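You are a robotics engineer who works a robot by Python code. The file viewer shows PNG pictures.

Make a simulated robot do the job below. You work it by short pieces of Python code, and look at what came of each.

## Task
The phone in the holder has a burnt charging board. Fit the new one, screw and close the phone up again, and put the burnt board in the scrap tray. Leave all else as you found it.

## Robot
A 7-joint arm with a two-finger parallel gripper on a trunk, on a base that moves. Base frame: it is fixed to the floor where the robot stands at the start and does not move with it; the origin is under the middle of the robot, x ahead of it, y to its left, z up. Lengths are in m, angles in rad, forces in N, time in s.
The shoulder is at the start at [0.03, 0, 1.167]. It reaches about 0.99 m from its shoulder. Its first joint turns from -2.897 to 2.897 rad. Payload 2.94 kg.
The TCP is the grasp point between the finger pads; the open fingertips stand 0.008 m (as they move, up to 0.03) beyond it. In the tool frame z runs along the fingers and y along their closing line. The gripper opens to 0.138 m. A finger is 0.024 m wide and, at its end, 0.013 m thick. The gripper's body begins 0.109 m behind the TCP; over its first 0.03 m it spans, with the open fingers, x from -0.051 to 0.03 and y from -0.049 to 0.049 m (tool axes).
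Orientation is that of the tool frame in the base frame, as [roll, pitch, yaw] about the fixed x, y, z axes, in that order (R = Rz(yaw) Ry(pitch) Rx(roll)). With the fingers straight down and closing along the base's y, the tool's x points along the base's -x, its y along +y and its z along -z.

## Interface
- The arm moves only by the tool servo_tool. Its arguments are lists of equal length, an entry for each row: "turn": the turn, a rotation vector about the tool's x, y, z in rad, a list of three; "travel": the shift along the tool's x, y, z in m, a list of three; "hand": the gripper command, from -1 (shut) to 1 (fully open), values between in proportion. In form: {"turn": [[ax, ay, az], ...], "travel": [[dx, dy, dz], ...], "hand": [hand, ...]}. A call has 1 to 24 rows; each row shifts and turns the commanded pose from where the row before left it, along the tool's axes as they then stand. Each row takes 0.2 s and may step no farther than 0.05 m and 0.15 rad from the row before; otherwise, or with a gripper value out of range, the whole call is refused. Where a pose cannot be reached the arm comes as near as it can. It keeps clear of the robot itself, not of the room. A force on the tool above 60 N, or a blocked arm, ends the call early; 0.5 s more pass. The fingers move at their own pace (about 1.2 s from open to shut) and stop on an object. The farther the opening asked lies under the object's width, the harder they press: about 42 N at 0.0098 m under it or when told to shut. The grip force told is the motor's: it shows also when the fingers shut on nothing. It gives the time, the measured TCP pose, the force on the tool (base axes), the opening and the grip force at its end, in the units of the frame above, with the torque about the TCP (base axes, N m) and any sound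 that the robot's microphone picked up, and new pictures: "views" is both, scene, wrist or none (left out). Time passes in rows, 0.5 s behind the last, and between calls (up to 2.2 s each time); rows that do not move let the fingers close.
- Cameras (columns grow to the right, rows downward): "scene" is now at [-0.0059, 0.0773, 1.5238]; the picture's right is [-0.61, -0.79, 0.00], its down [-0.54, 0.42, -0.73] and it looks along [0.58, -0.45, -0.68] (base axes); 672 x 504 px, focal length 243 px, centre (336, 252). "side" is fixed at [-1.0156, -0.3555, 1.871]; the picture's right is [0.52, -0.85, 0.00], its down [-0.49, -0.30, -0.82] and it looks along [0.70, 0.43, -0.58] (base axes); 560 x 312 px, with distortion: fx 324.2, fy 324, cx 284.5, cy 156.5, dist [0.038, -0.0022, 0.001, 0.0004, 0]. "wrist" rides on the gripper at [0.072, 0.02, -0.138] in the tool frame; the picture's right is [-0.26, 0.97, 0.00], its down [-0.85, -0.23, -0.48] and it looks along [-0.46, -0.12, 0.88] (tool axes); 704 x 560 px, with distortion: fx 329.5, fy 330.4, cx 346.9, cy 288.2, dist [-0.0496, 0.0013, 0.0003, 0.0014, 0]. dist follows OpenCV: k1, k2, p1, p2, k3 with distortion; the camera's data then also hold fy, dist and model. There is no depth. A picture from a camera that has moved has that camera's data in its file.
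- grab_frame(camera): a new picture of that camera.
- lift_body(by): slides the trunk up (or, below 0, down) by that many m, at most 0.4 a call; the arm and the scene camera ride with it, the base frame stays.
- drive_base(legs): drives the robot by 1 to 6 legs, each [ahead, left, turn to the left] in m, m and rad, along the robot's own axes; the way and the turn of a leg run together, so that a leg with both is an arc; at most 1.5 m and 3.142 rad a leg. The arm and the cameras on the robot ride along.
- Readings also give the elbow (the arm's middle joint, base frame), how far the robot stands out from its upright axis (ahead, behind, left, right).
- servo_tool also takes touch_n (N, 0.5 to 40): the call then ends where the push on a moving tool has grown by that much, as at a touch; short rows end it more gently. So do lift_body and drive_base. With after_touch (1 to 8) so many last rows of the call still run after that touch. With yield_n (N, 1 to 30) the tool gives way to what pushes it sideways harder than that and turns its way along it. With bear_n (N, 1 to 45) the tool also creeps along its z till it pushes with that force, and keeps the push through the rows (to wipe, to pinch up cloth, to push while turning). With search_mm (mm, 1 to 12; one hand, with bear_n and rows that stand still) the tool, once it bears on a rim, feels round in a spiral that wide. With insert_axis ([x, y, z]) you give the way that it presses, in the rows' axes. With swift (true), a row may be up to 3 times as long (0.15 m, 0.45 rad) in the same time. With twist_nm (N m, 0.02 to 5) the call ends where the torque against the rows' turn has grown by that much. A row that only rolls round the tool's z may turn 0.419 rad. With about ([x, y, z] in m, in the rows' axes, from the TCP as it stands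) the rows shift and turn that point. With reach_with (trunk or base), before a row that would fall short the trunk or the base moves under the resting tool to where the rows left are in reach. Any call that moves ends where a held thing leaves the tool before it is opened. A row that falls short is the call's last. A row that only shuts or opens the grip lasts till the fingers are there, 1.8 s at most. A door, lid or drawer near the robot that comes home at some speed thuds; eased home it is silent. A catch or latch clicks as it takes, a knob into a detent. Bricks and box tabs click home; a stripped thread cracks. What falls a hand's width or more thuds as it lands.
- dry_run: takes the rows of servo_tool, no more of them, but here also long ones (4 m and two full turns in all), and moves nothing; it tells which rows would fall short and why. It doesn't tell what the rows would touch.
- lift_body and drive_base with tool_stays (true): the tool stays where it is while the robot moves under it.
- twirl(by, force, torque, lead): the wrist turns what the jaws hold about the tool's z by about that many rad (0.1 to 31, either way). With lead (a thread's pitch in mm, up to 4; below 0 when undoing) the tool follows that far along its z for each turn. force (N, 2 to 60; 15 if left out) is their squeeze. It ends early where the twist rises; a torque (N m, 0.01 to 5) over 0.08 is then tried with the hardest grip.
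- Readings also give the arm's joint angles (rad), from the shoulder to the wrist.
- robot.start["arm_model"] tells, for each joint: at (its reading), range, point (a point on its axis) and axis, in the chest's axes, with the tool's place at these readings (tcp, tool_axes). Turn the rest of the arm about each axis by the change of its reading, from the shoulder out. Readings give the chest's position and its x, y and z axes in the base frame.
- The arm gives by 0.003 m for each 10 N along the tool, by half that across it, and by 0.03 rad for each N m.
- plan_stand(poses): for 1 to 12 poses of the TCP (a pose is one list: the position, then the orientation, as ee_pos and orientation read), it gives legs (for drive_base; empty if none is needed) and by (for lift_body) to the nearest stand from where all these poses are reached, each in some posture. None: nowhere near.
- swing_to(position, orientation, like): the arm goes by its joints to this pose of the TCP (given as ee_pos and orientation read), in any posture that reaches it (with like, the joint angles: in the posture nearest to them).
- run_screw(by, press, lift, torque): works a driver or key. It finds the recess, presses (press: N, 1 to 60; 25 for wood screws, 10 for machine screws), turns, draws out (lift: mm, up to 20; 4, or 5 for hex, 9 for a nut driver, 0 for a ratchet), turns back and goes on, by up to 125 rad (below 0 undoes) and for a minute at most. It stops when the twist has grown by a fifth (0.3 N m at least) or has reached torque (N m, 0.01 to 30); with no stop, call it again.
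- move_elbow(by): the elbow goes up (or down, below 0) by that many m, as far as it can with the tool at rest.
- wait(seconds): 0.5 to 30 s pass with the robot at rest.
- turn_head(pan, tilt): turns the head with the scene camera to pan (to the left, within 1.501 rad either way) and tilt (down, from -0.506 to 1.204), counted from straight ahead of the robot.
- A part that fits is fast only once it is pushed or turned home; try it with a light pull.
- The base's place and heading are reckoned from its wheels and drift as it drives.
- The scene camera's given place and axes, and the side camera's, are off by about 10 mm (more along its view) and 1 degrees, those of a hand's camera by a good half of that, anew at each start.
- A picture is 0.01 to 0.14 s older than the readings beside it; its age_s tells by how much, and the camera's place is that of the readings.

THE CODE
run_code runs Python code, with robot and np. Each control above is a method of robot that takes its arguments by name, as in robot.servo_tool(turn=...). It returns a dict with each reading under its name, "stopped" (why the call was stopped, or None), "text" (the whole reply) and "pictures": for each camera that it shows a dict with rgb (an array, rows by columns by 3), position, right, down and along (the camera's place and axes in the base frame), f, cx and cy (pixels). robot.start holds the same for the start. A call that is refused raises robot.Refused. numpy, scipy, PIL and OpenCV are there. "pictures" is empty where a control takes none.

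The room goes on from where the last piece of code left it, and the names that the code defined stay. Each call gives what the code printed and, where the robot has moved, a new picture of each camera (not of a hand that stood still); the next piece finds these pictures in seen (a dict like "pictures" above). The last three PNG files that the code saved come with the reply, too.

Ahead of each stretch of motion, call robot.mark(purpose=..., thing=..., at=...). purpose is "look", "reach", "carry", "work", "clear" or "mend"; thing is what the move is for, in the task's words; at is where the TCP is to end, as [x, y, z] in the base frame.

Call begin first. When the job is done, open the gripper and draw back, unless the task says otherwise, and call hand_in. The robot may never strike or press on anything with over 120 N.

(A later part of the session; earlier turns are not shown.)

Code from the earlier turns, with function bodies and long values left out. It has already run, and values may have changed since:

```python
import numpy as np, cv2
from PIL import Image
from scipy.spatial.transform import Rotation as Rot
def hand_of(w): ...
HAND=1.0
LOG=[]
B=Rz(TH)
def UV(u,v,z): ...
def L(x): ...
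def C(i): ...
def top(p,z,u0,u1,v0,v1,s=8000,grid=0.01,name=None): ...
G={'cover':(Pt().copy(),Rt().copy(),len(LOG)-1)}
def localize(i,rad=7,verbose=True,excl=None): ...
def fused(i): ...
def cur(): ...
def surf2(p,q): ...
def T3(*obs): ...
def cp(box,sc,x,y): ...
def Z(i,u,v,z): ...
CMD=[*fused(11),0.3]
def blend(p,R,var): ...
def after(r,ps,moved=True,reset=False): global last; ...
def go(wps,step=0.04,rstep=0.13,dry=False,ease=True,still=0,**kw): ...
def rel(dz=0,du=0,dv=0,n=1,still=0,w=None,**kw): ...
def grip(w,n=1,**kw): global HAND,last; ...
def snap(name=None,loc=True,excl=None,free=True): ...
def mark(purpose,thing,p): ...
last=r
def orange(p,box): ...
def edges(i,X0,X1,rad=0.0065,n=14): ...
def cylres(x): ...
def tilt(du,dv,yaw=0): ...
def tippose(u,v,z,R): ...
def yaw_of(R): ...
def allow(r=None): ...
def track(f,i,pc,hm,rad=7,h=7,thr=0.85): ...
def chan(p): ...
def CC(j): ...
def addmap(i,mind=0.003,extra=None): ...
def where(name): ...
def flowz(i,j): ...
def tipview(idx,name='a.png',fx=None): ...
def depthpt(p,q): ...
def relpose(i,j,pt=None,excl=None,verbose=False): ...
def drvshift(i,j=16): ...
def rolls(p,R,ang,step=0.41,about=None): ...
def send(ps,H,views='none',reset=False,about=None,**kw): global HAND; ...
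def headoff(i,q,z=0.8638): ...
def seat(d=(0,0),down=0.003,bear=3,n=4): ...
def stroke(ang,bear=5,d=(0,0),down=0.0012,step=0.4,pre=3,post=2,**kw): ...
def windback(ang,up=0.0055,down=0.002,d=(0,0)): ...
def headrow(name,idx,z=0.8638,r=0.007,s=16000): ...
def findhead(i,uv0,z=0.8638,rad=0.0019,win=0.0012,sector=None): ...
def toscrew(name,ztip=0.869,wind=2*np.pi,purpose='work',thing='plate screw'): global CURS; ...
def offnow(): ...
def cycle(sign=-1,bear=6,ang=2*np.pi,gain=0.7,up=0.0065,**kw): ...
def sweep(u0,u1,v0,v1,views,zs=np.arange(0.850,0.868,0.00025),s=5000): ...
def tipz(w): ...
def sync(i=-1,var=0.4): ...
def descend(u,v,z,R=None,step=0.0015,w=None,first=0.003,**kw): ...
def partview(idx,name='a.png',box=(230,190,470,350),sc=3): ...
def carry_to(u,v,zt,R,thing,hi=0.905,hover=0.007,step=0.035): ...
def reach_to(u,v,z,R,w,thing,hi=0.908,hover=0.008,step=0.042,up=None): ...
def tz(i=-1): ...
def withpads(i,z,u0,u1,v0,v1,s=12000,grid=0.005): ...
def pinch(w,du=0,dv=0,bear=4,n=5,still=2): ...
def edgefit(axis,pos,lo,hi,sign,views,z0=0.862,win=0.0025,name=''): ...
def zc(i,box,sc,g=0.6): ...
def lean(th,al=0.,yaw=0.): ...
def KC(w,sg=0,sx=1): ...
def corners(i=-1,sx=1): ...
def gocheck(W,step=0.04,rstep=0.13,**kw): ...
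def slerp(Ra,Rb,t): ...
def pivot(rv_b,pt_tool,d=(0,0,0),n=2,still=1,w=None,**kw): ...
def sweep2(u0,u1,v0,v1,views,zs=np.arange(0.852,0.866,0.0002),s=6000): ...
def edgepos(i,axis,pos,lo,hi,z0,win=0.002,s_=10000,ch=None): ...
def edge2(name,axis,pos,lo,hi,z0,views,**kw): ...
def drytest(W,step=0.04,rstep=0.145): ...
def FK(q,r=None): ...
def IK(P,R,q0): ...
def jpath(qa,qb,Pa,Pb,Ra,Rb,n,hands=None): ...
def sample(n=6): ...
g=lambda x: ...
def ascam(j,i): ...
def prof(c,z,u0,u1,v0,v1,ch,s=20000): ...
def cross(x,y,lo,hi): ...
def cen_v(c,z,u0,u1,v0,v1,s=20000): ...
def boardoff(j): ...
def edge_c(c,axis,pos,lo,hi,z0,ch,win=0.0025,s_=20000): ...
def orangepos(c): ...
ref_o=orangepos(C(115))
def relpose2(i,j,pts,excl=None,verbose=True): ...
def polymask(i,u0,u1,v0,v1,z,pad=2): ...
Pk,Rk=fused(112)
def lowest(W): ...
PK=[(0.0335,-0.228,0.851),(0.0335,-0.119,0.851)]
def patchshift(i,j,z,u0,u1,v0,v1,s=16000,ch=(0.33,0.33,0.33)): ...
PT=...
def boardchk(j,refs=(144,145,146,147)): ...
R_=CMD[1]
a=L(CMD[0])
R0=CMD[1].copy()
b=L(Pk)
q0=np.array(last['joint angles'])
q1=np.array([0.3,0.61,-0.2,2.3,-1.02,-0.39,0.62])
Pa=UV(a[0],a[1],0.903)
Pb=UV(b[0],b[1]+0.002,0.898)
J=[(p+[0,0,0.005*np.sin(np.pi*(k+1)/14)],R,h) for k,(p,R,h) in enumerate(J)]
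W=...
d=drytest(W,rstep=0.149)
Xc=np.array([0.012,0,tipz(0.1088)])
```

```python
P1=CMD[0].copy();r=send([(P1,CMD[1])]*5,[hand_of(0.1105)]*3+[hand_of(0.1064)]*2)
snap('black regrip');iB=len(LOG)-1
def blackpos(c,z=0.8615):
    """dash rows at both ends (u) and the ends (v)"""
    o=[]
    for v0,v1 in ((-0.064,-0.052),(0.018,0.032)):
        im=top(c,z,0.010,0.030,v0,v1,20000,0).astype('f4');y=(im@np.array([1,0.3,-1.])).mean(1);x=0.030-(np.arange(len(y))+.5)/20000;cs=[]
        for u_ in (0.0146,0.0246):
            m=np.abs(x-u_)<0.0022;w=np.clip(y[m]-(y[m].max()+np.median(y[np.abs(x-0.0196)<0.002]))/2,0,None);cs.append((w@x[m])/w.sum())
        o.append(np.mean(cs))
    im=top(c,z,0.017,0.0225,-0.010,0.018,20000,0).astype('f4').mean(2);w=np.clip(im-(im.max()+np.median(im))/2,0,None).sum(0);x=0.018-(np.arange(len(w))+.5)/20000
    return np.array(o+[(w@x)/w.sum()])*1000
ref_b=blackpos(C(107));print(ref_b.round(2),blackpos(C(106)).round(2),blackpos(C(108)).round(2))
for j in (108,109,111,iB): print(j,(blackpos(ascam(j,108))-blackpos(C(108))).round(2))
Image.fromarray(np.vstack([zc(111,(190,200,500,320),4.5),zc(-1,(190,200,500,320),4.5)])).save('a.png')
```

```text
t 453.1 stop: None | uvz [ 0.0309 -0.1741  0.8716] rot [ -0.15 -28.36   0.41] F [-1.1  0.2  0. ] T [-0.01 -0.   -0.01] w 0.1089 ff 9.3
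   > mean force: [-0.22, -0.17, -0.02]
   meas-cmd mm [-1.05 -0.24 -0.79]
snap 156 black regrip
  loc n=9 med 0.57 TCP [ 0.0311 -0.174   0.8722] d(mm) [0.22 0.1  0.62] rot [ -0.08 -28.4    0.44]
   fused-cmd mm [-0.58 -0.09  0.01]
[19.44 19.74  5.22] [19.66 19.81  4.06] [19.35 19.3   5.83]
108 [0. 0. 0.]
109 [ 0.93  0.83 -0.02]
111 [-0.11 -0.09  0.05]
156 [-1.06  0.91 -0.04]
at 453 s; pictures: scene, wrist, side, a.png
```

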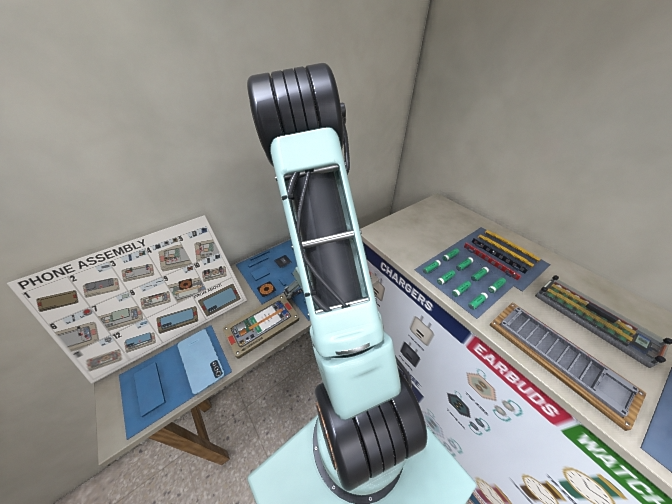

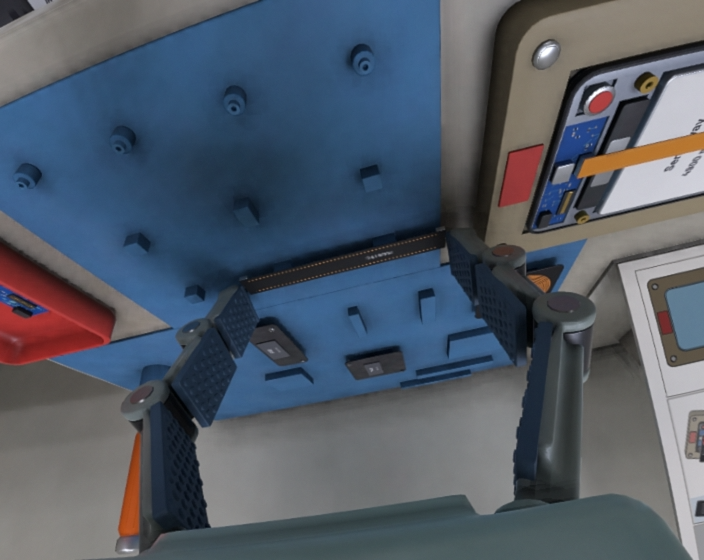

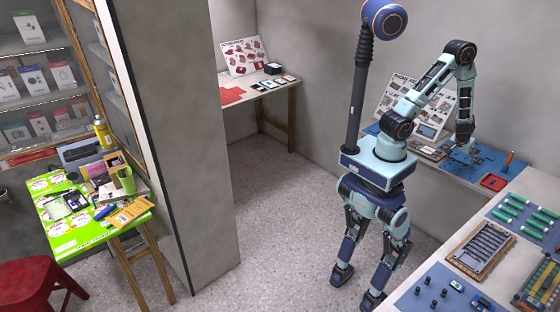

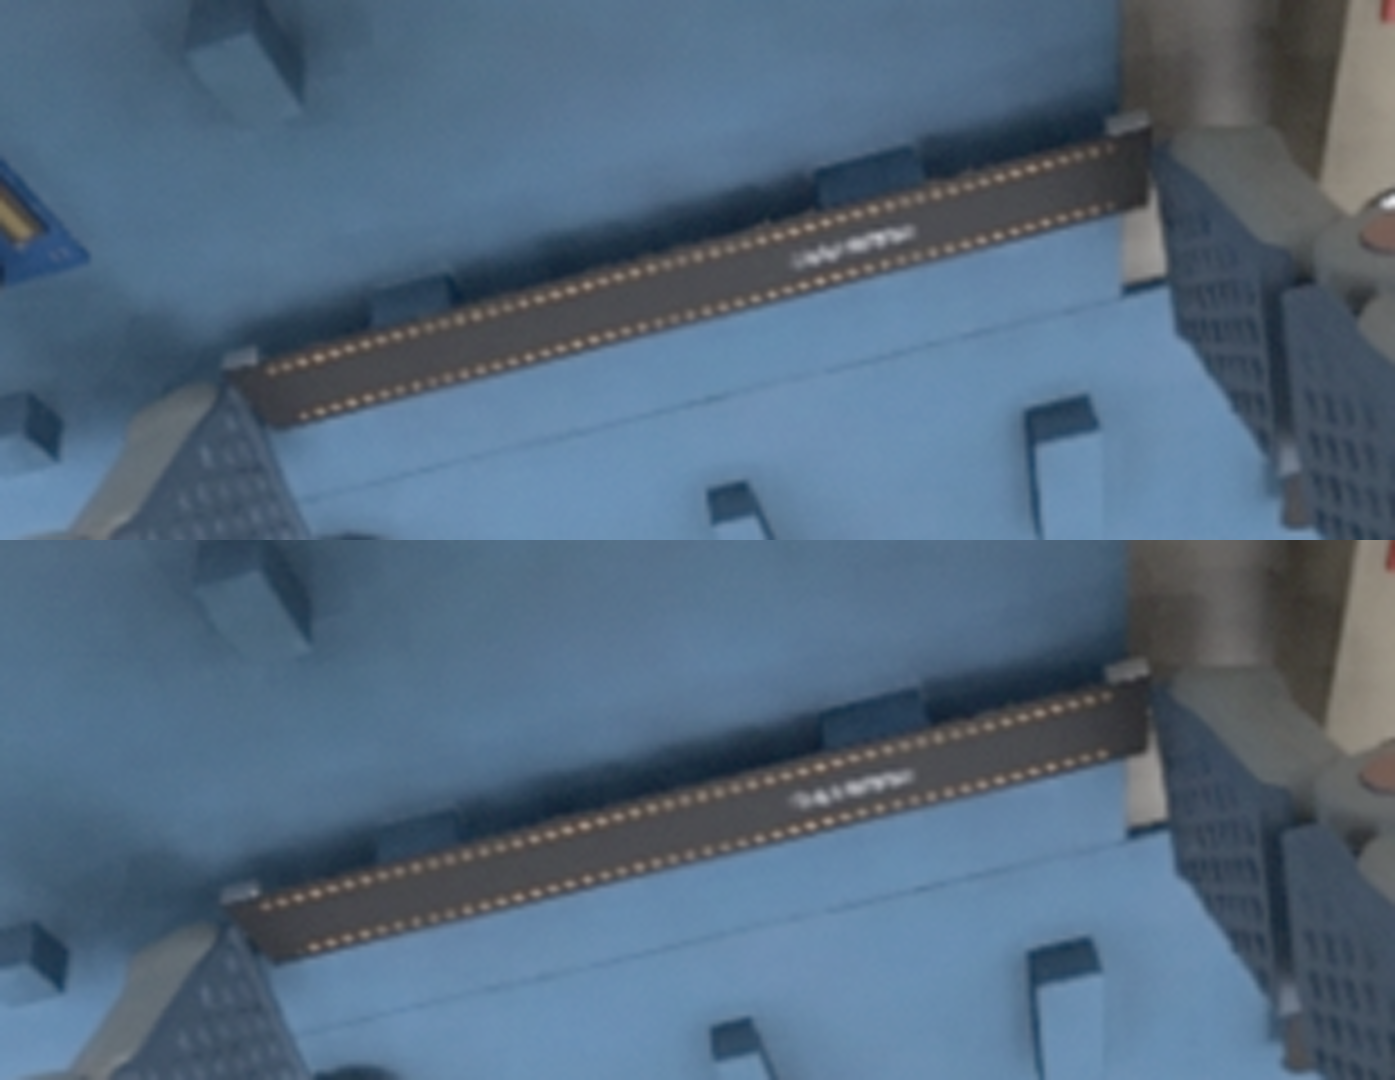

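```python
o,rv=relpose2(112,iB,PK)
dz_h=o[:,2].copy();print('hand higher than first grip by',dz_h)
P108,R108=G['black'][0];Xm=UV(0.0196,-0.0157,0.8615)
dR=Rot.from_rotvec(B@(rv+np.array([0,0,-0.003]))).as_matrix()
Rs=dR@R108;Ps=Xm+dR@(P108-Xm)+B@(o.mean(0)/1000*[1,0,1]+[0.0003,-0.00045,0]);print(L(Ps),L(P108))
sync();a=L(CMD[0]);R0=CMD[1].copy();b=L(Ps)
mark('carry','black flex cable',Ps)
W=[(UV(a[0],a[1],a[2]+0.004),R0),(UV(a[0],a[1]+0.001,a[2]+0.018),R0),(UV(a[0]-0.002,a[1]+0.022,0.897),R0),(UV(b[0],b[1]-0.01,0.897),Rs),(UV(b[0],b[1],b[2]+0.010),Rs,None,0.01),(UV(b[0],b[1],b[2]+0.005),Rs,None,0.0017)]
r=gocheck(W,step=0.032)
snap('black over seat');print(corners())
MB=polymask(107,0.010,0.040,-0.072,0.040,0.8615)|polymask(107,-0.021,0.034,-0.081,-0.064,0.858)
PB=[(0.0196,-0.0701,0.8615),(0.0196,0.0387,0.8615)]
o8,_=relpose2(108,-1,PB,MB)
Image.fromarray(np.vstack([zc(107,(190,180,500,320),4.5),zc(-1,(190,180,500,320),4.5)])).save('a.png')
```

```text
n 241 med 0.148 drot deg [-0.782 -0.239  0.136] 
 [[-0.33 -0.49  1.09]
 [-0.59 -0.5  -0.39]]
hand higher than first grip by [ 1.0941 -0.3939]
[ 0.0178 -0.0158  0.8827] [ 0.0181 -0.0156  0.8823]
t 455.9 stop: None | uvz [ 0.0193 -0.0151  0.888 ] rot [  0.21 -27.96   0.36] F [-0.4 -0.8  0.7] T [-0.01 -0.   -0.01] w 0.1089 ff 9.4
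   meas-cmd mm [1.44 0.65 0.34]
snap 157 black over seat
  loc n=37 med 0.23 TCP [ 0.0194 -0.0153  0.8879] d(mm) [ 0.13 -0.2  -0.06] rot [  0.15 -28.08   0.34]
   fused-cmd mm [1.04 0.21 0.16]
[array([ 0.0187, -0.0697,  0.8643]), array([0.018 , 0.0392, 0.8645])]
n 257 med 0.122 drot deg [-0.721  0.178  0.045] 
 [[1.4  0.03 6.09]
 [1.31 0.02 4.73]]
at 456 s; pictures: scene, wrist, side, a.png
```

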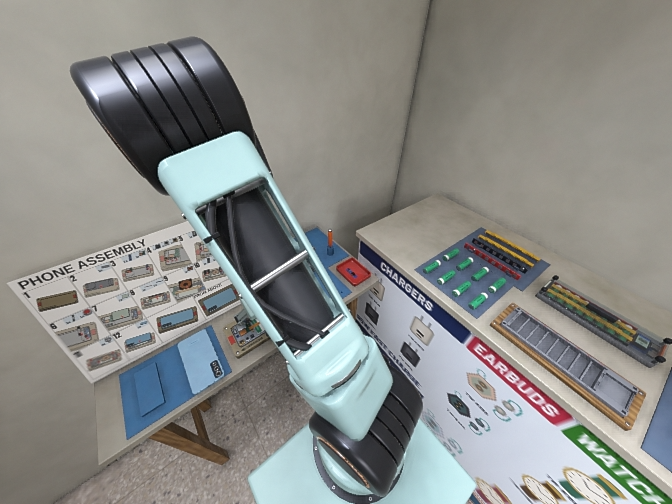

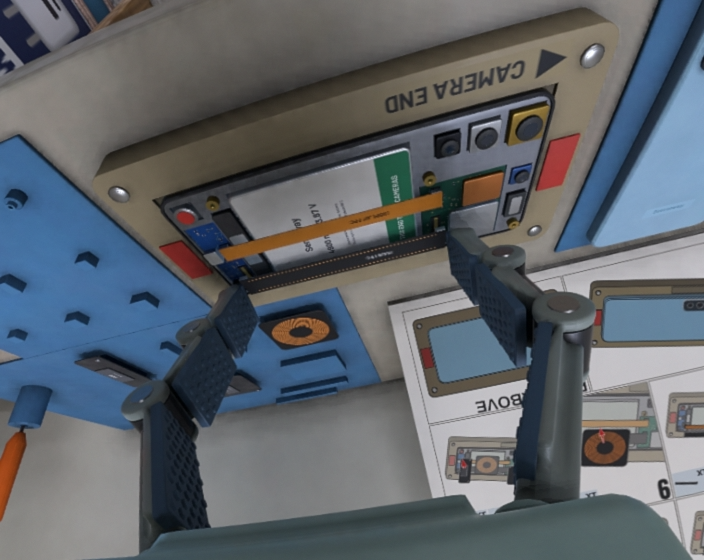

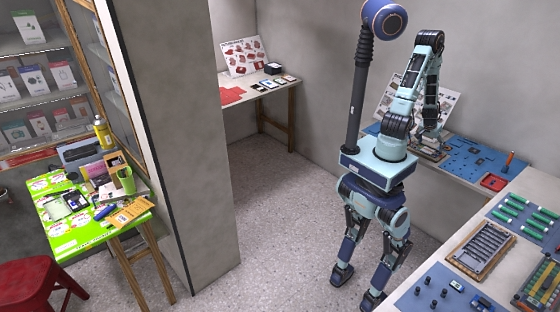

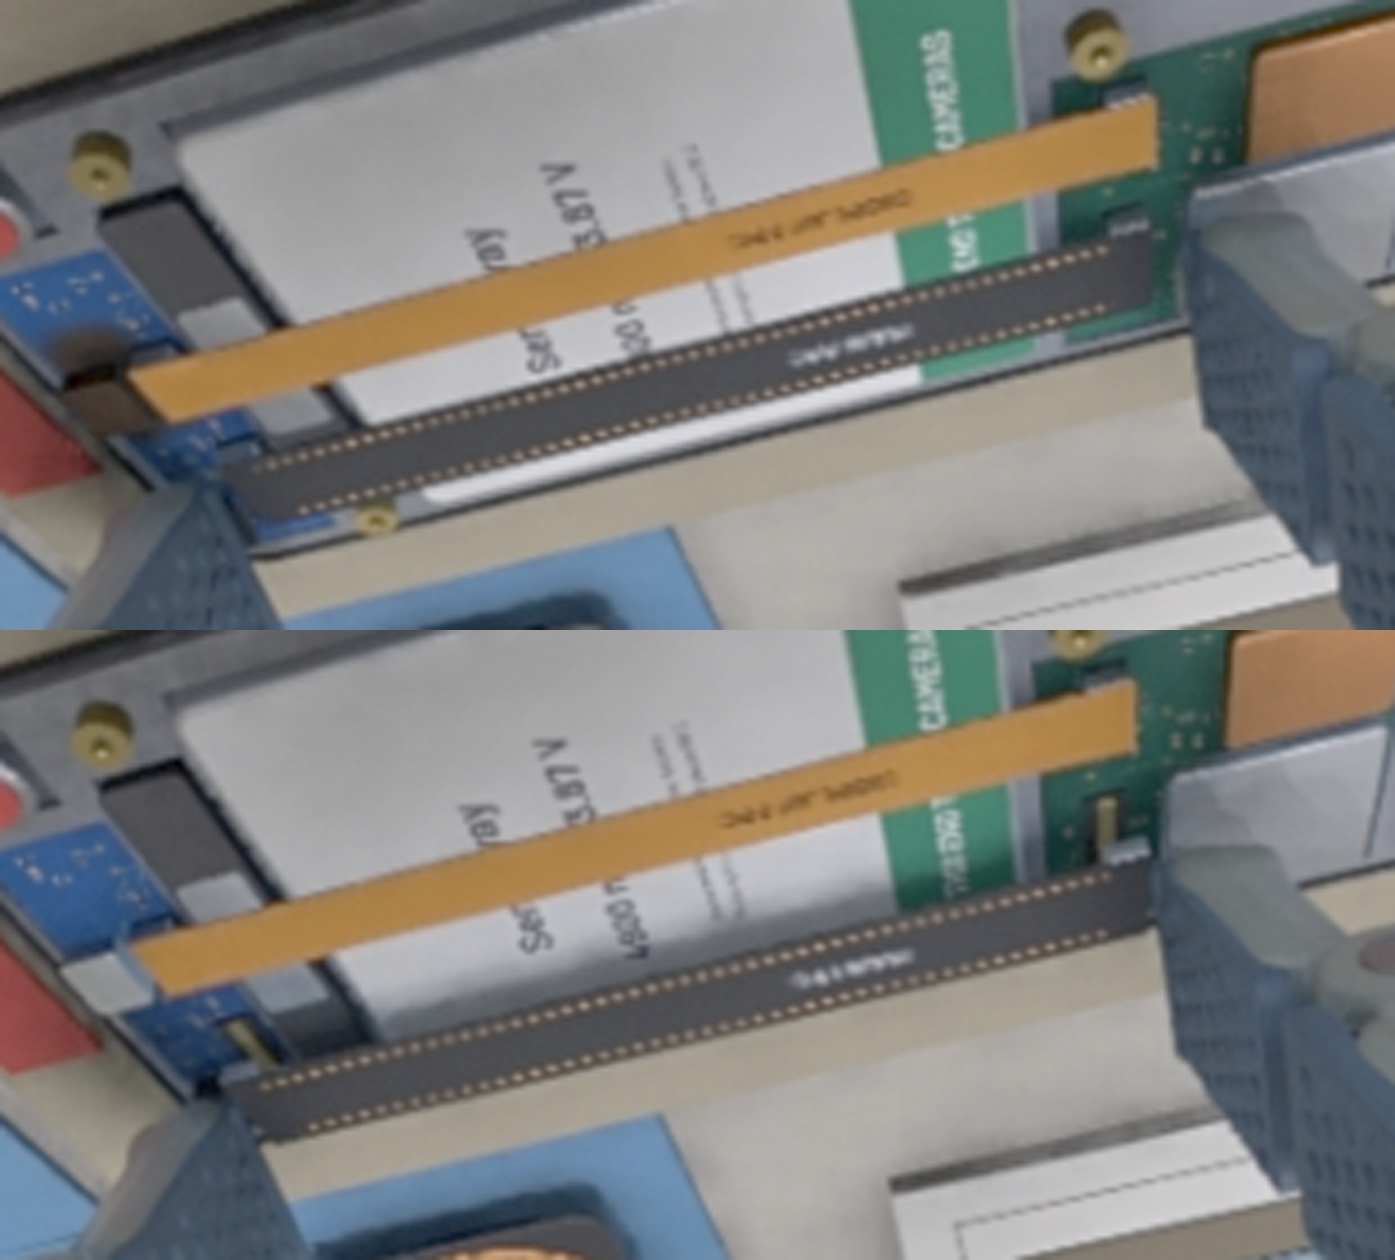

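```python
TB=np.array([[-0.23,-0.45,1.09],[-0.15,-0.45,-0.39]])
r=rel(dz=-0.0028,du=-0.0012,dv=-0.0004,n=4)
snap('black near');o8,_=relpose2(108,-1,PB,MB);print((o8-TB).round(2))
```

```text
t 456.9 stop: None | uvz [ 0.0177 -0.0158  0.8851] rot [  0.21 -27.96   0.36] F [0.4 0.1 0.7] T [ 0.01  0.03 -0.03] w 0.1089 ff 9.2
   meas-cmd mm [0.54 0.12 0.12]
snap 158 black near
  loc n=36 med 0.23 TCP [ 0.0186 -0.0156  0.8857] d(mm) [0.91 0.19 0.58] rot [  0.16 -28.09   0.33]
   fused-cmd mm [1.29 0.27 0.66]
n 257 med 0.078 drot deg [-0.725  0.182  0.048] 
 [[ 0.6  -0.25  3.89]
 [ 0.5  -0.26  2.52]]
[[0.83 0.2  2.8 ]
 [0.65 0.19 2.91]]
at 457 s; pictures: scene, wrist, side
```

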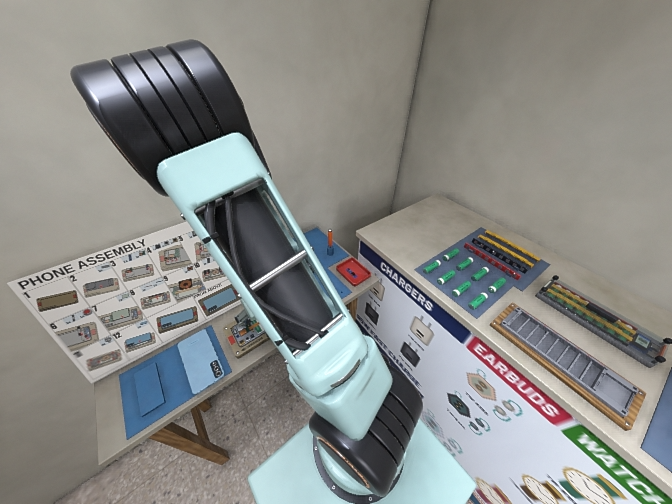

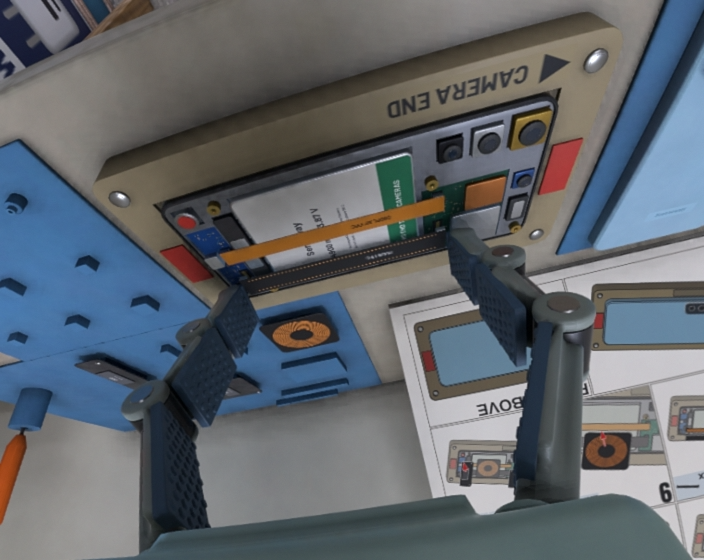

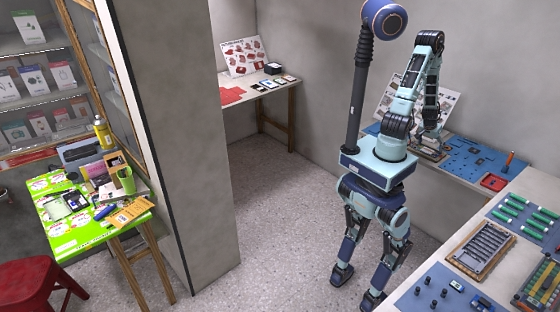

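```python
r=rel(dz=-0.0015,du=-0.0007,dv=-0.0002,n=3)
snap('black near 2');o8,_=relpose2(108,-1,PB,MB);e=o8-TB;print(e.round(2),(blackpos(C(-1),0.8615+e[:,2].mean()/1000)-ref_b).round(2))
```

```text
t 458.0 stop: None | uvz [ 0.018  -0.0162  0.883 ] rot [  0.15 -28.13   0.19] F [ 0.2  0.9 -0.6] T [ 0.08 -0.05 -0.03] w 0.1089 ff 9.3
   > heard: snap
   meas-cmd mm [ 1.42 -0.14 -0.52]
snap 159 black near 2
  loc n=35 med 0.23 TCP [ 0.0177 -0.0157  0.8829] d(mm) [-0.37  0.51 -0.12] rot [  0.18 -28.13   0.25]
   fused-cmd mm [ 0.71  0.41 -0.51]
n 257 med 0.056 drot deg [-0.7    0.166 -0.023] 
 [[-0.45 -0.37  1.15]
 [-0.41 -0.37 -0.18]]
[[-0.22  0.08  0.06]
 [-0.26  0.08  0.21]] [-0.47 -0.06 -0.16]
at 458 s; pictures: scene, wrist, side
```

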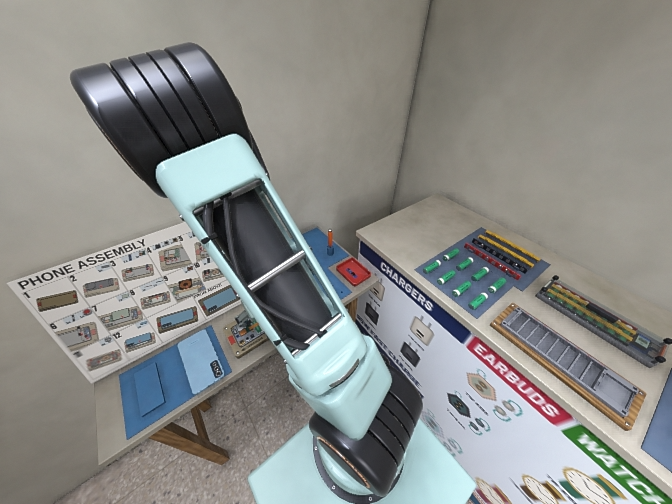

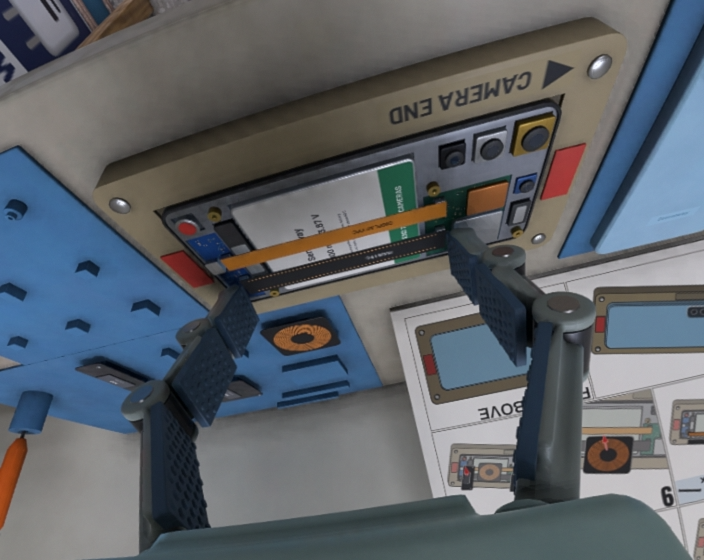

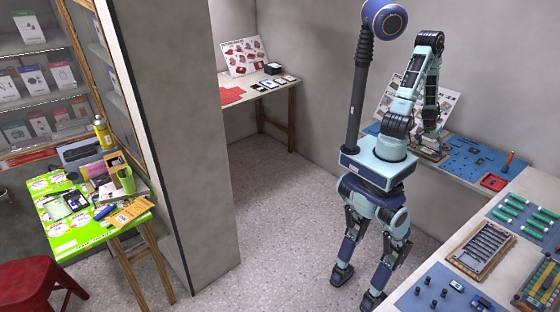

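```python
mark('work','black flex cable',CMD[0]-[0,0,0.0006])
P1=CMD[0]-[0,0,0.0006];r=send([(P1,CMD[1])]*5,[HAND]*3+[hand_of(0.116)]*2)
snap('black in');j=len(LOG)-1
print((blackpos(C(j))-ref_b).round(2))
Image.fromarray(np.vstack([zc(107,(190,180,500,320),4.5),zc(-1,(190,180,500,320),4.5)])).save('a.png')
PT2=dict(post1=(0.8613,-0.017,-0.009,0.029,0.038),post2=(0.8613,-0.036,-0.027,-0.063,-0.053),batt=(0.8609,-0.030,-0.012,0.008,0.028),steel=(0.8608,-0.014,-0.007,-0.065,-0.052),
 or_far=(0.8615,-0.008,0.0055,0.030,0.041),or_near=(0.8615,-0.008,0.0055,-0.069,-0.063),bl_text=(0.8615,0.012,0.027,-0.006,0.014),bl_far=(0.8615,0.011,0.028,0.028,0.040),bl_near=(0.8615,0.011,0.027,-0.066,-0.056))
for k,b_ in PT2.items(): print(k,[tuple(float(x) for x in patchshift(i,j,*b_,ch=(1,0,-1) if k[:2]=='or' else (.33,.33,.33))) for i in (106,107)])
```

```text
t 459.3 stop: None | uvz [ 0.018  -0.0162  0.883 ] rot [  0.15 -28.13   0.19] F [-0.1 -0.1  0.4] T [-0.01 -0.01 -0.05] w 0.1163 ff 0.1
   > mean force: [-0.06, -0.28, -0.1]
   meas-cmd mm [ 1.08 -0.1   0.21]
snap 160 black in
  loc n=33 med 0.20 TCP [ 0.0176 -0.0157  0.883 ] d(mm) [-0.4   0.48 -0.03] rot [  0.25 -28.13   0.21]
   fused-cmd mm [0.45 0.4  0.14]
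[-0.28  0.05 -0.46]
post1 [(-0.08, 0.03, 0.98), (-0.02, 0.04, 0.99)]
post2 [(-0.17, 0.26, 0.98), (-0.0, 0.06, 0.98)]
batt [(-0.1, 0.05, 1.0), (-0.01, 0.01, 1.0)]
steel [(-0.14, 0.25, 0.99), (-0.03, 0.06, 1.0)]
or_far [(0.17, -0.11, 1.0), (0.23, -0.07, 1.0)]
or_near [(-0.45, 0.44, 0.99), (-0.38, 0.31, 1.0)]
bl_text [(-0.16, 0.48, 0.94), (-0.01, 0.58, 0.94)]
bl_far [(-0.08, -0.56, 0.88), (0.06, -0.17, 0.96)]
bl_near [(-0.39, -0.21, 0.86), (-0.3, 0.75, 0.91)]
at 459 s; pictures: scene, wrist, side, a.png
```

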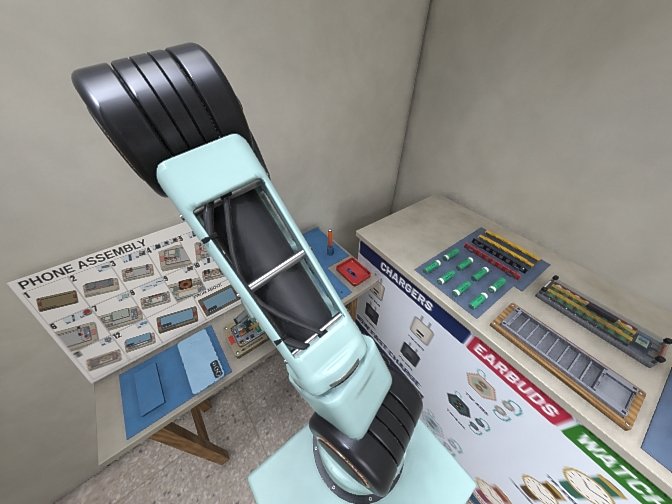

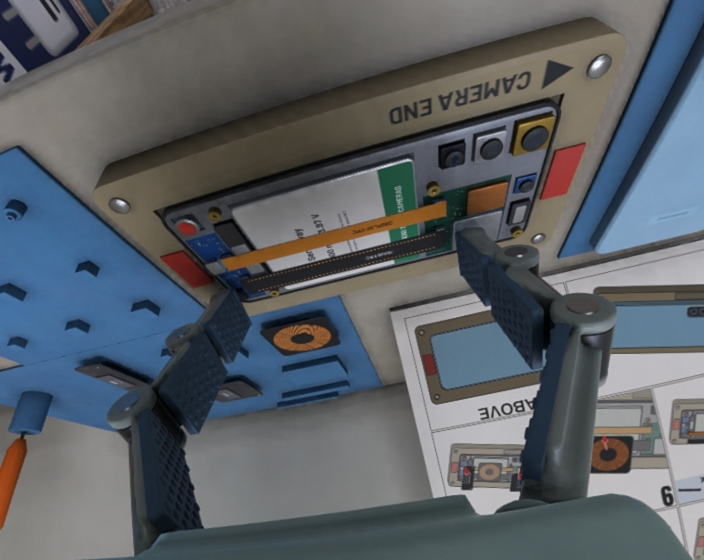

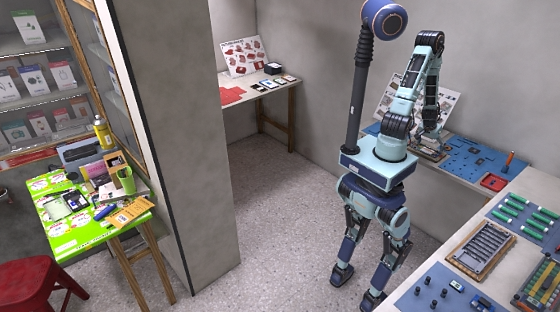

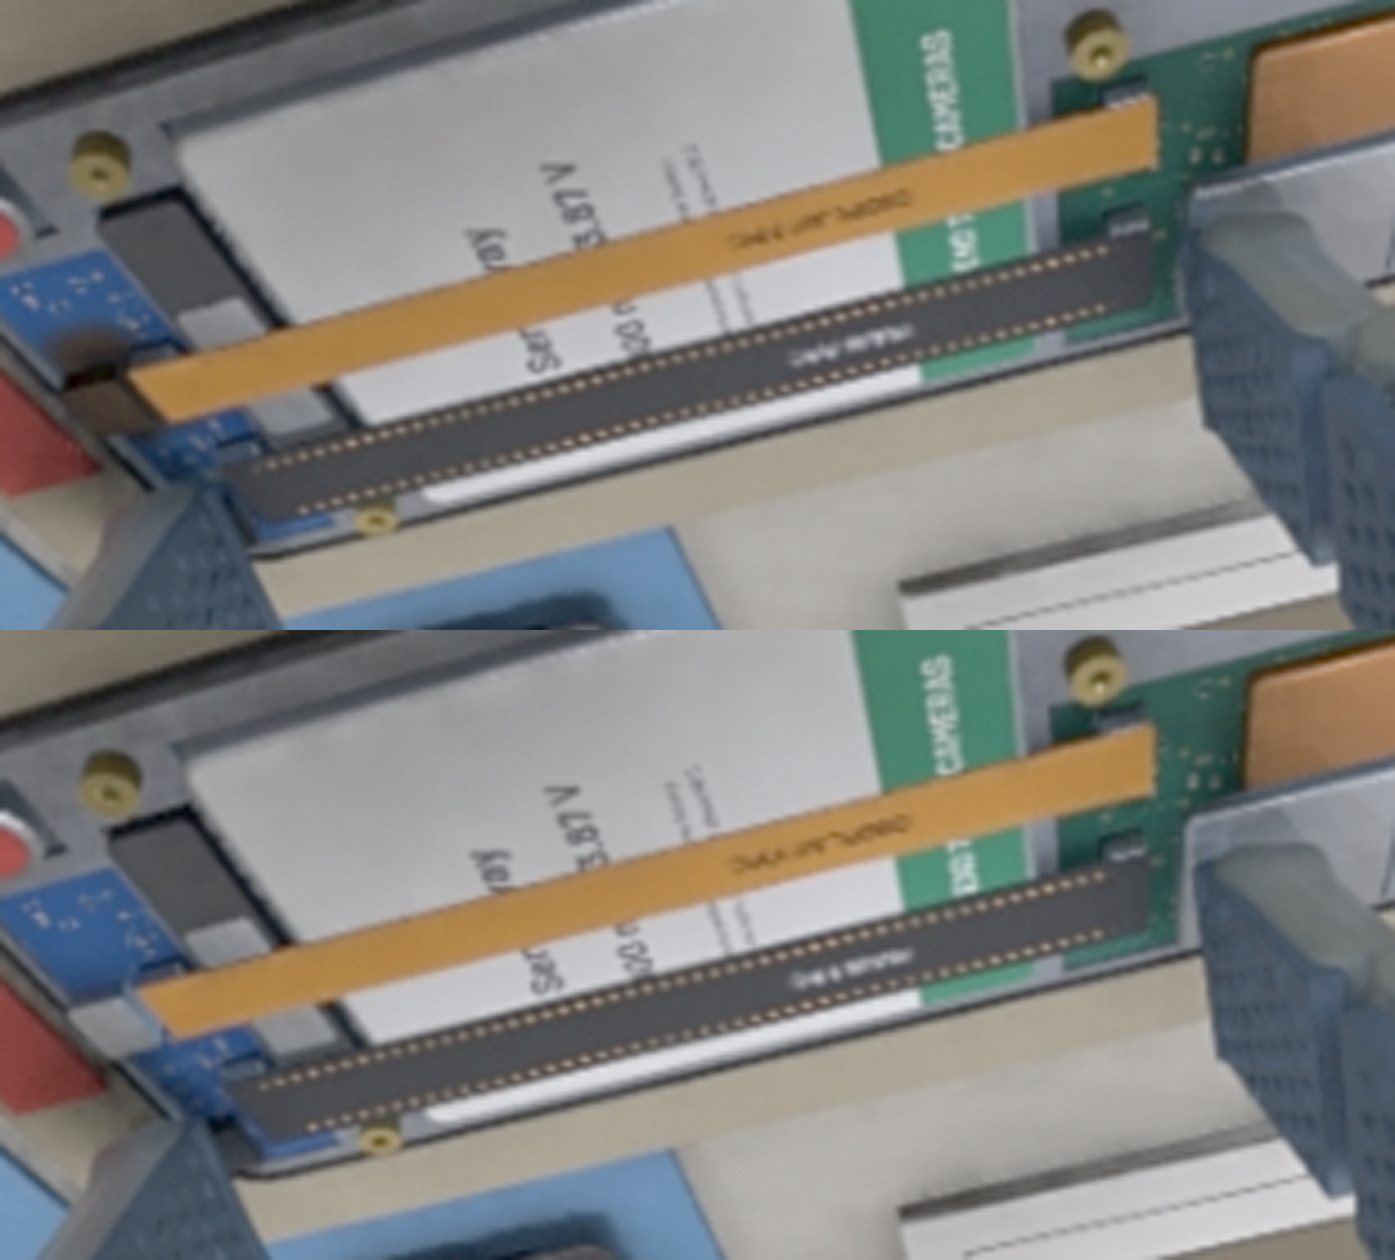

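```python
sync();a=L(CMD[0]);R0=CMD[1].copy();Pc,Rc_=fused(105);b=L(Pc);print(b)
q0=np.array(last['joint angles']);q1=IK(Pc+[0,0,0.02],Rc_,np.array([0.75,0.85,0.45,1.7,0.2,0.8,1.0]));print(q1.round(2))
Pa=UV(a[0],a[1],0.899);Pb=UV(b[0]-0.002,b[1]+0.001,0.902)
J=jpath(q0,q1,Pa+[0,0,0.008],Pb,R0,Rc_,14,(HAND,hand_of(0.059)))
J=[(p+[0,0,0.006*np.sin(np.pi*(k+1)/14)],R,h) for k,(p,R,h) in enumerate(J)]
W=[(UV(a[0],a[1],a[2]+0.0015),R0),(UV(a[0],a[1],a[2]+0.006),R0),(Pa,R0)]+J+[(UV(b[0],b[1],b[2]+0.011),Rc_),(UV(b[0],b[1],b[2]+0.005),Rc_,None,0.002)]
print(lowest(W));d=drytest(W,rstep=0.149);print(d)
cam=np.array([0.072,0.02,-0.138]);print([L(w_[0]+w_[1]@cam).round(3) for w_ in W[3:17:2]])
if 'every row' in d[1]:
    mark('reach','coil',Pc);r=go(W,rstep=0.149)
    snap('over coil rest');PC=[(0.085,-0.0705,0.851),(0.137,-0.0705,0.851)];relpose2(105,-1,PC);print(corners(-1,-1))
    Image.fromarray(np.hstack([zc(104,(280,215,430,350),3),zc(105,(280,215,430,350),3),zc(-1,(280,215,430,350),3)])).save('a.png')
```

```text
[ 0.1126 -0.0742  0.8803]
[0.61 0.92 0.41 1.52 0.17 0.95 1.14]
[np.float64(0.8627), np.float64(0.8672), np.float64(0.8773), np.float64(0.8842), np.float64(0.8831), np.float64(0.8821), np.float64(0.8812), np.float64(0.8803), np.float64(0.8796), np.float64(0.8791), np.float64(0.8788), np.float64(0.8774), np.float64(0.8757), np.float64(0.8743), np.float64(0.8732), np.float64(0.8725), np.float64(0.8692), np.float64(0.8585), np.float64(0.8525)]
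(21, 'every row is in reach')
[array([-0.097,  0.012,  1.002]), array([-0.065,  0.024,  1.016]), array([-0.028,  0.029,  1.03 ]), array([0.013, 0.023, 1.042]), array([0.053, 0.007, 1.052]), array([ 0.091, -0.02 ,  1.058]), array([ 0.123, -0.055,  1.059])]
t 463.9 stop: None | uvz [ 0.1117 -0.0746  0.8848] rot [ -2.04  28.19 -90.86] F [ 0.1 -0.1  0.7] T [ 0.01  0.   -0.01] w 0.0592 ff 0.1
   meas-cmd mm [-0.9  -0.38 -0.5 ]
snap 161 over coil rest
  loc n=29 med 0.17 TCP [ 0.1127 -0.0745  0.8854] d(mm) [0.98 0.1  0.62] rot [ -2.14  28.11 -90.91]
   fused-cmd mm [ 0.39 -0.15  0.3 ]
n 217 med 0.109 drot deg [-0.153 -0.221  0.105] 
 [[ 0.18 -0.49  5.18]
 [ 0.18 -0.39  5.38]]
[array([ 0.0821, -0.0714,  0.8551]), array([ 0.1412, -0.0713,  0.8532])]
at 464 s; pictures: scene, wrist, side, a.png
```

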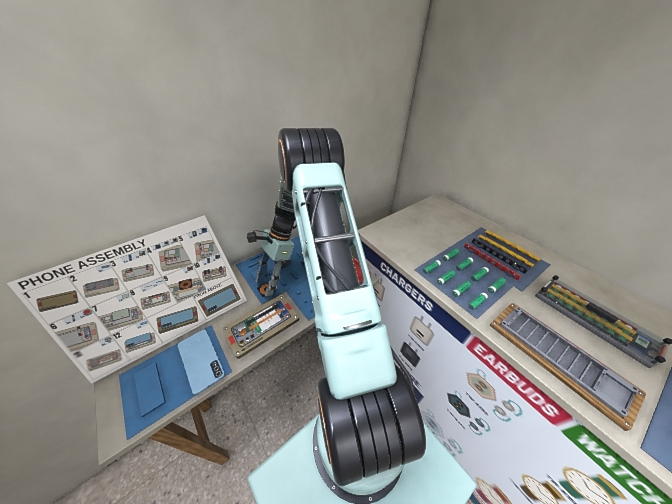

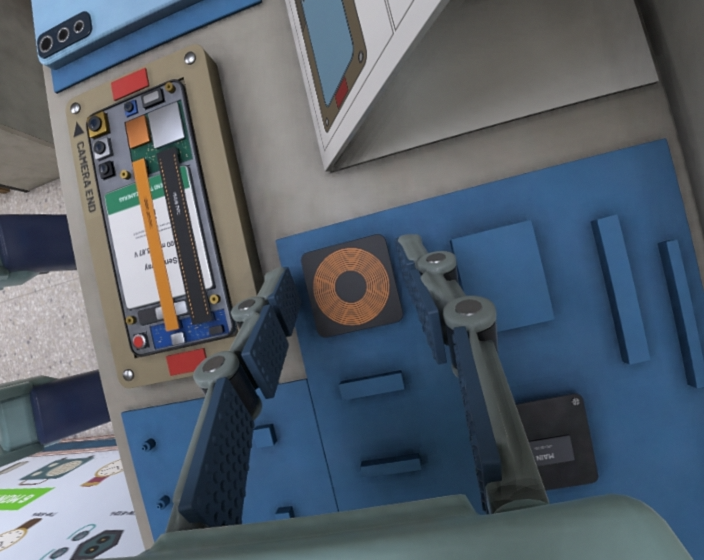

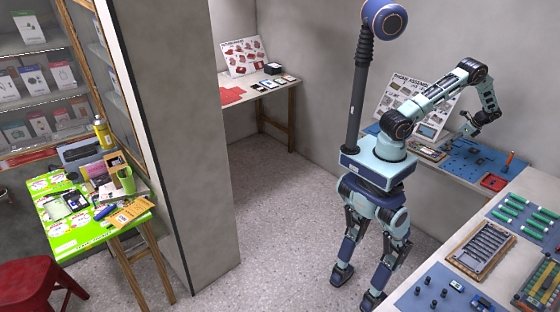

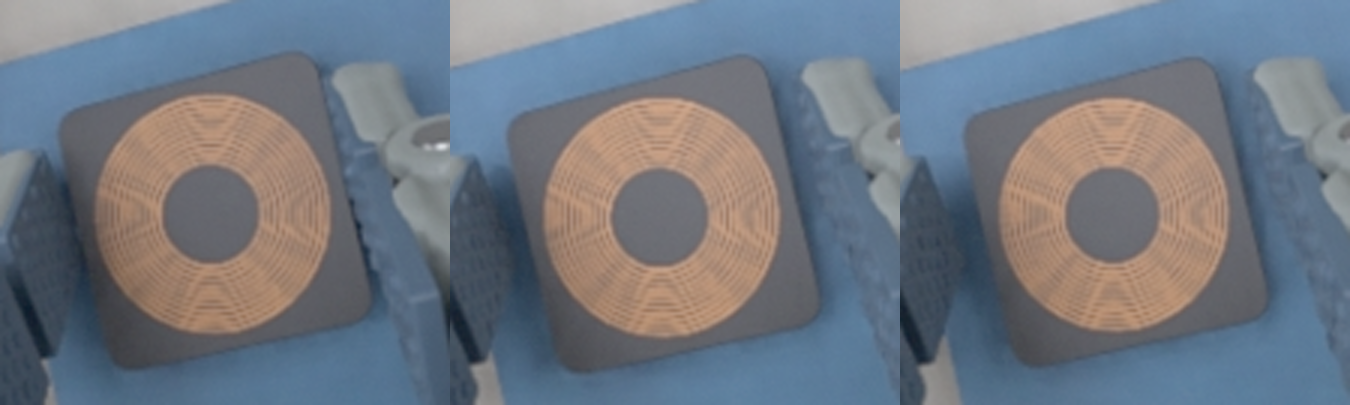

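```python
MC=polymask(104,0.084,0.138,-0.097,-0.044,0.851)
o,rv=relpose2(104,-1,PC,MC);m=o.mean(0)/1000
r=pivot(-rv*[1,1,0],KC(0.052,0,-1),d=(-m[0]*0.6,-m[1],-m[2]+0.0003),n=4,still=0)
snap('at coil');relpose2(104,-1,PC,MC);print(corners(-1,-1))
```

```text
n 220 med 0.102 drot deg [-0.156 -0.213  0.111] 
 [[0.81 0.36 5.16]
 [0.81 0.46 5.36]]
t 465.0 stop: None | uvz [ 0.1125 -0.0737  0.8811] rot [ -2.67  28.42 -91.09] F [-1.2 -0.5 -0.8] T [0.02 0.03 0.03] w 0.0592 ff 0.0
   meas-cmd mm [0.56 1.12 0.95]
snap 162 at coil
  loc n=27 med 0.17 TCP [ 0.1123 -0.0738  0.882 ] d(mm) [-0.21 -0.07  0.87] rot [ -2.57  28.29 -91.05]
   fused-cmd mm [0.2  0.74 1.55]
n 220 med 0.085 drot deg [ 0.019 -0.011  0.134] 
 [[0.02 1.14 2.14]
 [0.02 1.26 2.15]]
[array([ 0.0814, -0.0707,  0.8519]), array([ 0.1406, -0.0705,  0.8495])]
at 465 s; pictures: scene, wrist, side
```

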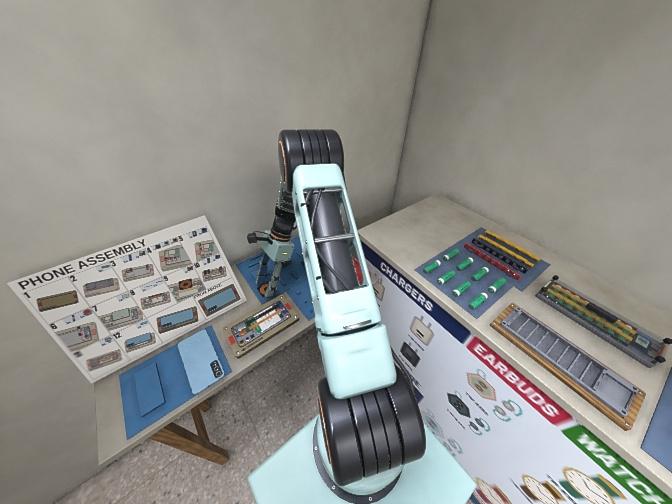

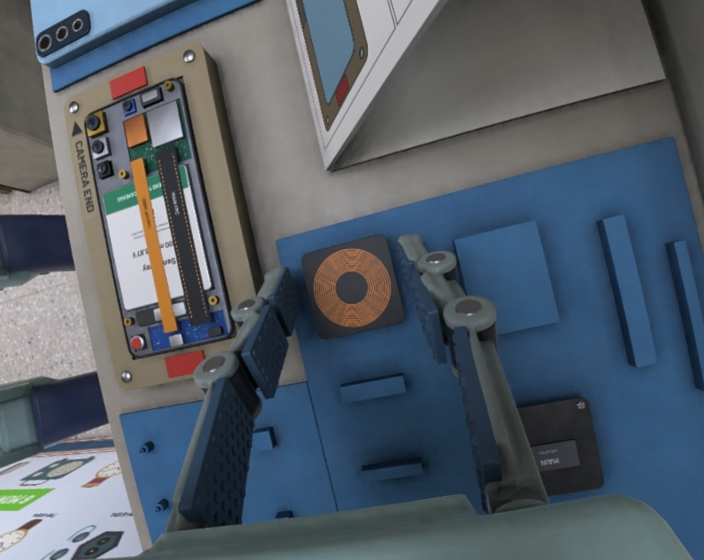

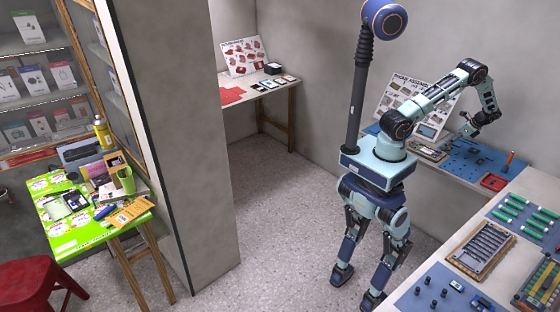

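```python
r=rel(dz=-0.0019,dv=-0.0009,n=2,w=0.0555)
snap('at coil 2');o,rv=relpose2(104,-1,PC,MC);print(corners(-1,-1))
```

```text
t 465.7 stop: None | uvz [ 0.114  -0.0749  0.8787] rot [ -2.67  28.42 -91.09] F [ 0.9 -0.1  0.7] T [ 0.   -0.04 -0.02] w 0.0554 ff 0.1
   meas-cmd mm [1.93 0.5  0.18]
snap 163 at coil 2
  loc n=27 med 0.18 TCP [ 0.1127 -0.0748  0.8797] d(mm) [-1.26  0.1   1.02] rot [ -2.72  28.37 -91.14]
   fused-cmd mm [0.21 0.48 1.16]
n 222 med 0.055 drot deg [0.077 0.23  0.136] 
 [[ 0.49  0.17 -0.17]
 [ 0.49  0.3  -0.38]]
[array([ 0.0837, -0.0715,  0.8494]), array([ 0.1391, -0.0714,  0.8471])]
at 466 s; pictures: scene, wrist, side
```

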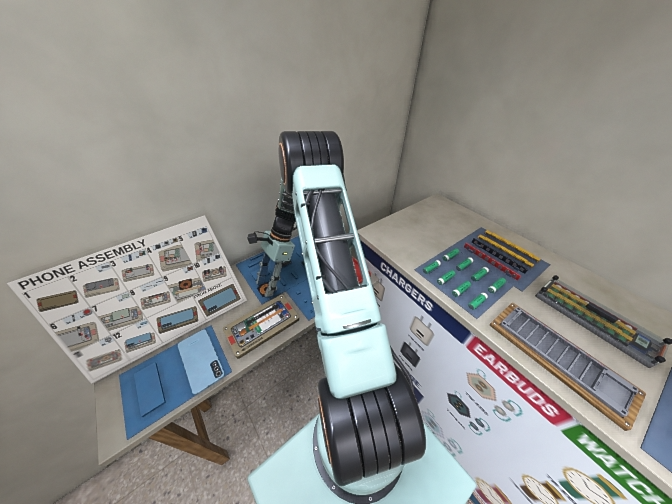

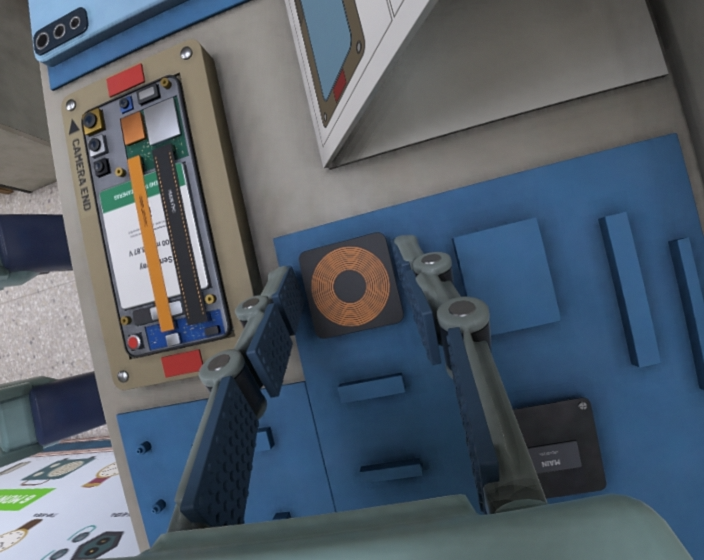

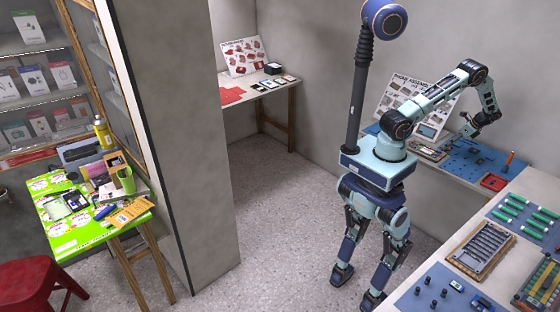

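```python
P1=CMD[0].copy();r=send([(P1,CMD[1])]*4,[hand_of(0.0524)]*2+[hand_of(0.0492)]*2)
snap('coil regrip');iC=len(LOG)-1;o,rv=relpose2(104,-1,PC,MC)
def coilpos(c,z=0.862):
    ch=[1,0,-1];zc_=z+0.0005
    # winding's outer edge, and the sheet's ends for the turn
    u0=edge_c(c,0,-0.0157,-0.0145,-0.0105,zc_,ch,win=0.002);u1=edge_c(c,0,0.0293,-0.0145,-0.0105,zc_,ch,win=0.002)
    v0=edge_c(c,1,-0.0350,0.0048,0.0088,zc_,ch,win=0.002);v1=edge_c(c,1,0.0101,0.0048,0.0088,zc_,ch,win=0.002)
    g=[1,1,1];e=[edge_c(c,1,-0.0384,a_,b_,z,g,win=0.0015) for a_,b_ in((-0.014,-0.008),(0.005,0.011))]+[edge_c(c,0,-0.0192,a_,b_,z,g,win=0.0012) for a_,b_ in((-0.034,-0.024),(0.000,0.008))]
    return np.array([(u0+u1)/2,(v0+v1)/2,u1-u0,v1-v0]+e)*1000
ref_c=coilpos(C(101));print(ref_c.round(2))
for j in (97,100): print(j,(coilpos(C(j))-ref_c).round(2))
for j in (102,104,iC): print(j,(coilpos(ascam(j,101))-ref_c).round(2))
```

```text
t 466.9 stop: None | uvz [ 0.1141 -0.0751  0.8788] rot [ -2.67  28.42 -91.09] F [ 0.1  0.  -0.5] T [ 0.01  0.04 -0.03] w 0.0521 ff 9.6
   > mean force: [0.26, -0.17, -0.24]
   meas-cmd mm [1.53 0.19 0.24]
snap 164 coil regrip
  loc n=28 med 0.17 TCP [ 0.1127 -0.0748  0.879 ] d(mm) [-1.33  0.28  0.25] rot [ -2.72  28.38 -91.16]
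   fused-cmd mm [-0.12  0.42  0.44]
n 226 med 0.064 drot deg [0.083 0.219 0.104] 
 [[ 0.46  0.2  -0.87]
 [ 0.46  0.3  -1.07]]
[  6.79 -12.46  44.95  45.14 -38.31 -38.29 -19.16 -19.11]
97 [-0.06  0.02  0.15 -0.02  0.02 -0.01 -0.05  0.02]
100 [ 0.    0.    0.12 -0.08 -0.02 -0.03  0.02  0.06]
102 [-0.05 -0.01  0.01 -0.02 -0.02 -0.03 -0.05  0.02]
104 [-0.01  0.02 -0.03  0.01 -0.19 -0.28 -0.58  0.02]
164 [-0.02 -0.12  0.25  0.18 -0.75 -0.49 -0.38 -0.28]
at 467 s; pictures: scene, wrist, side
```

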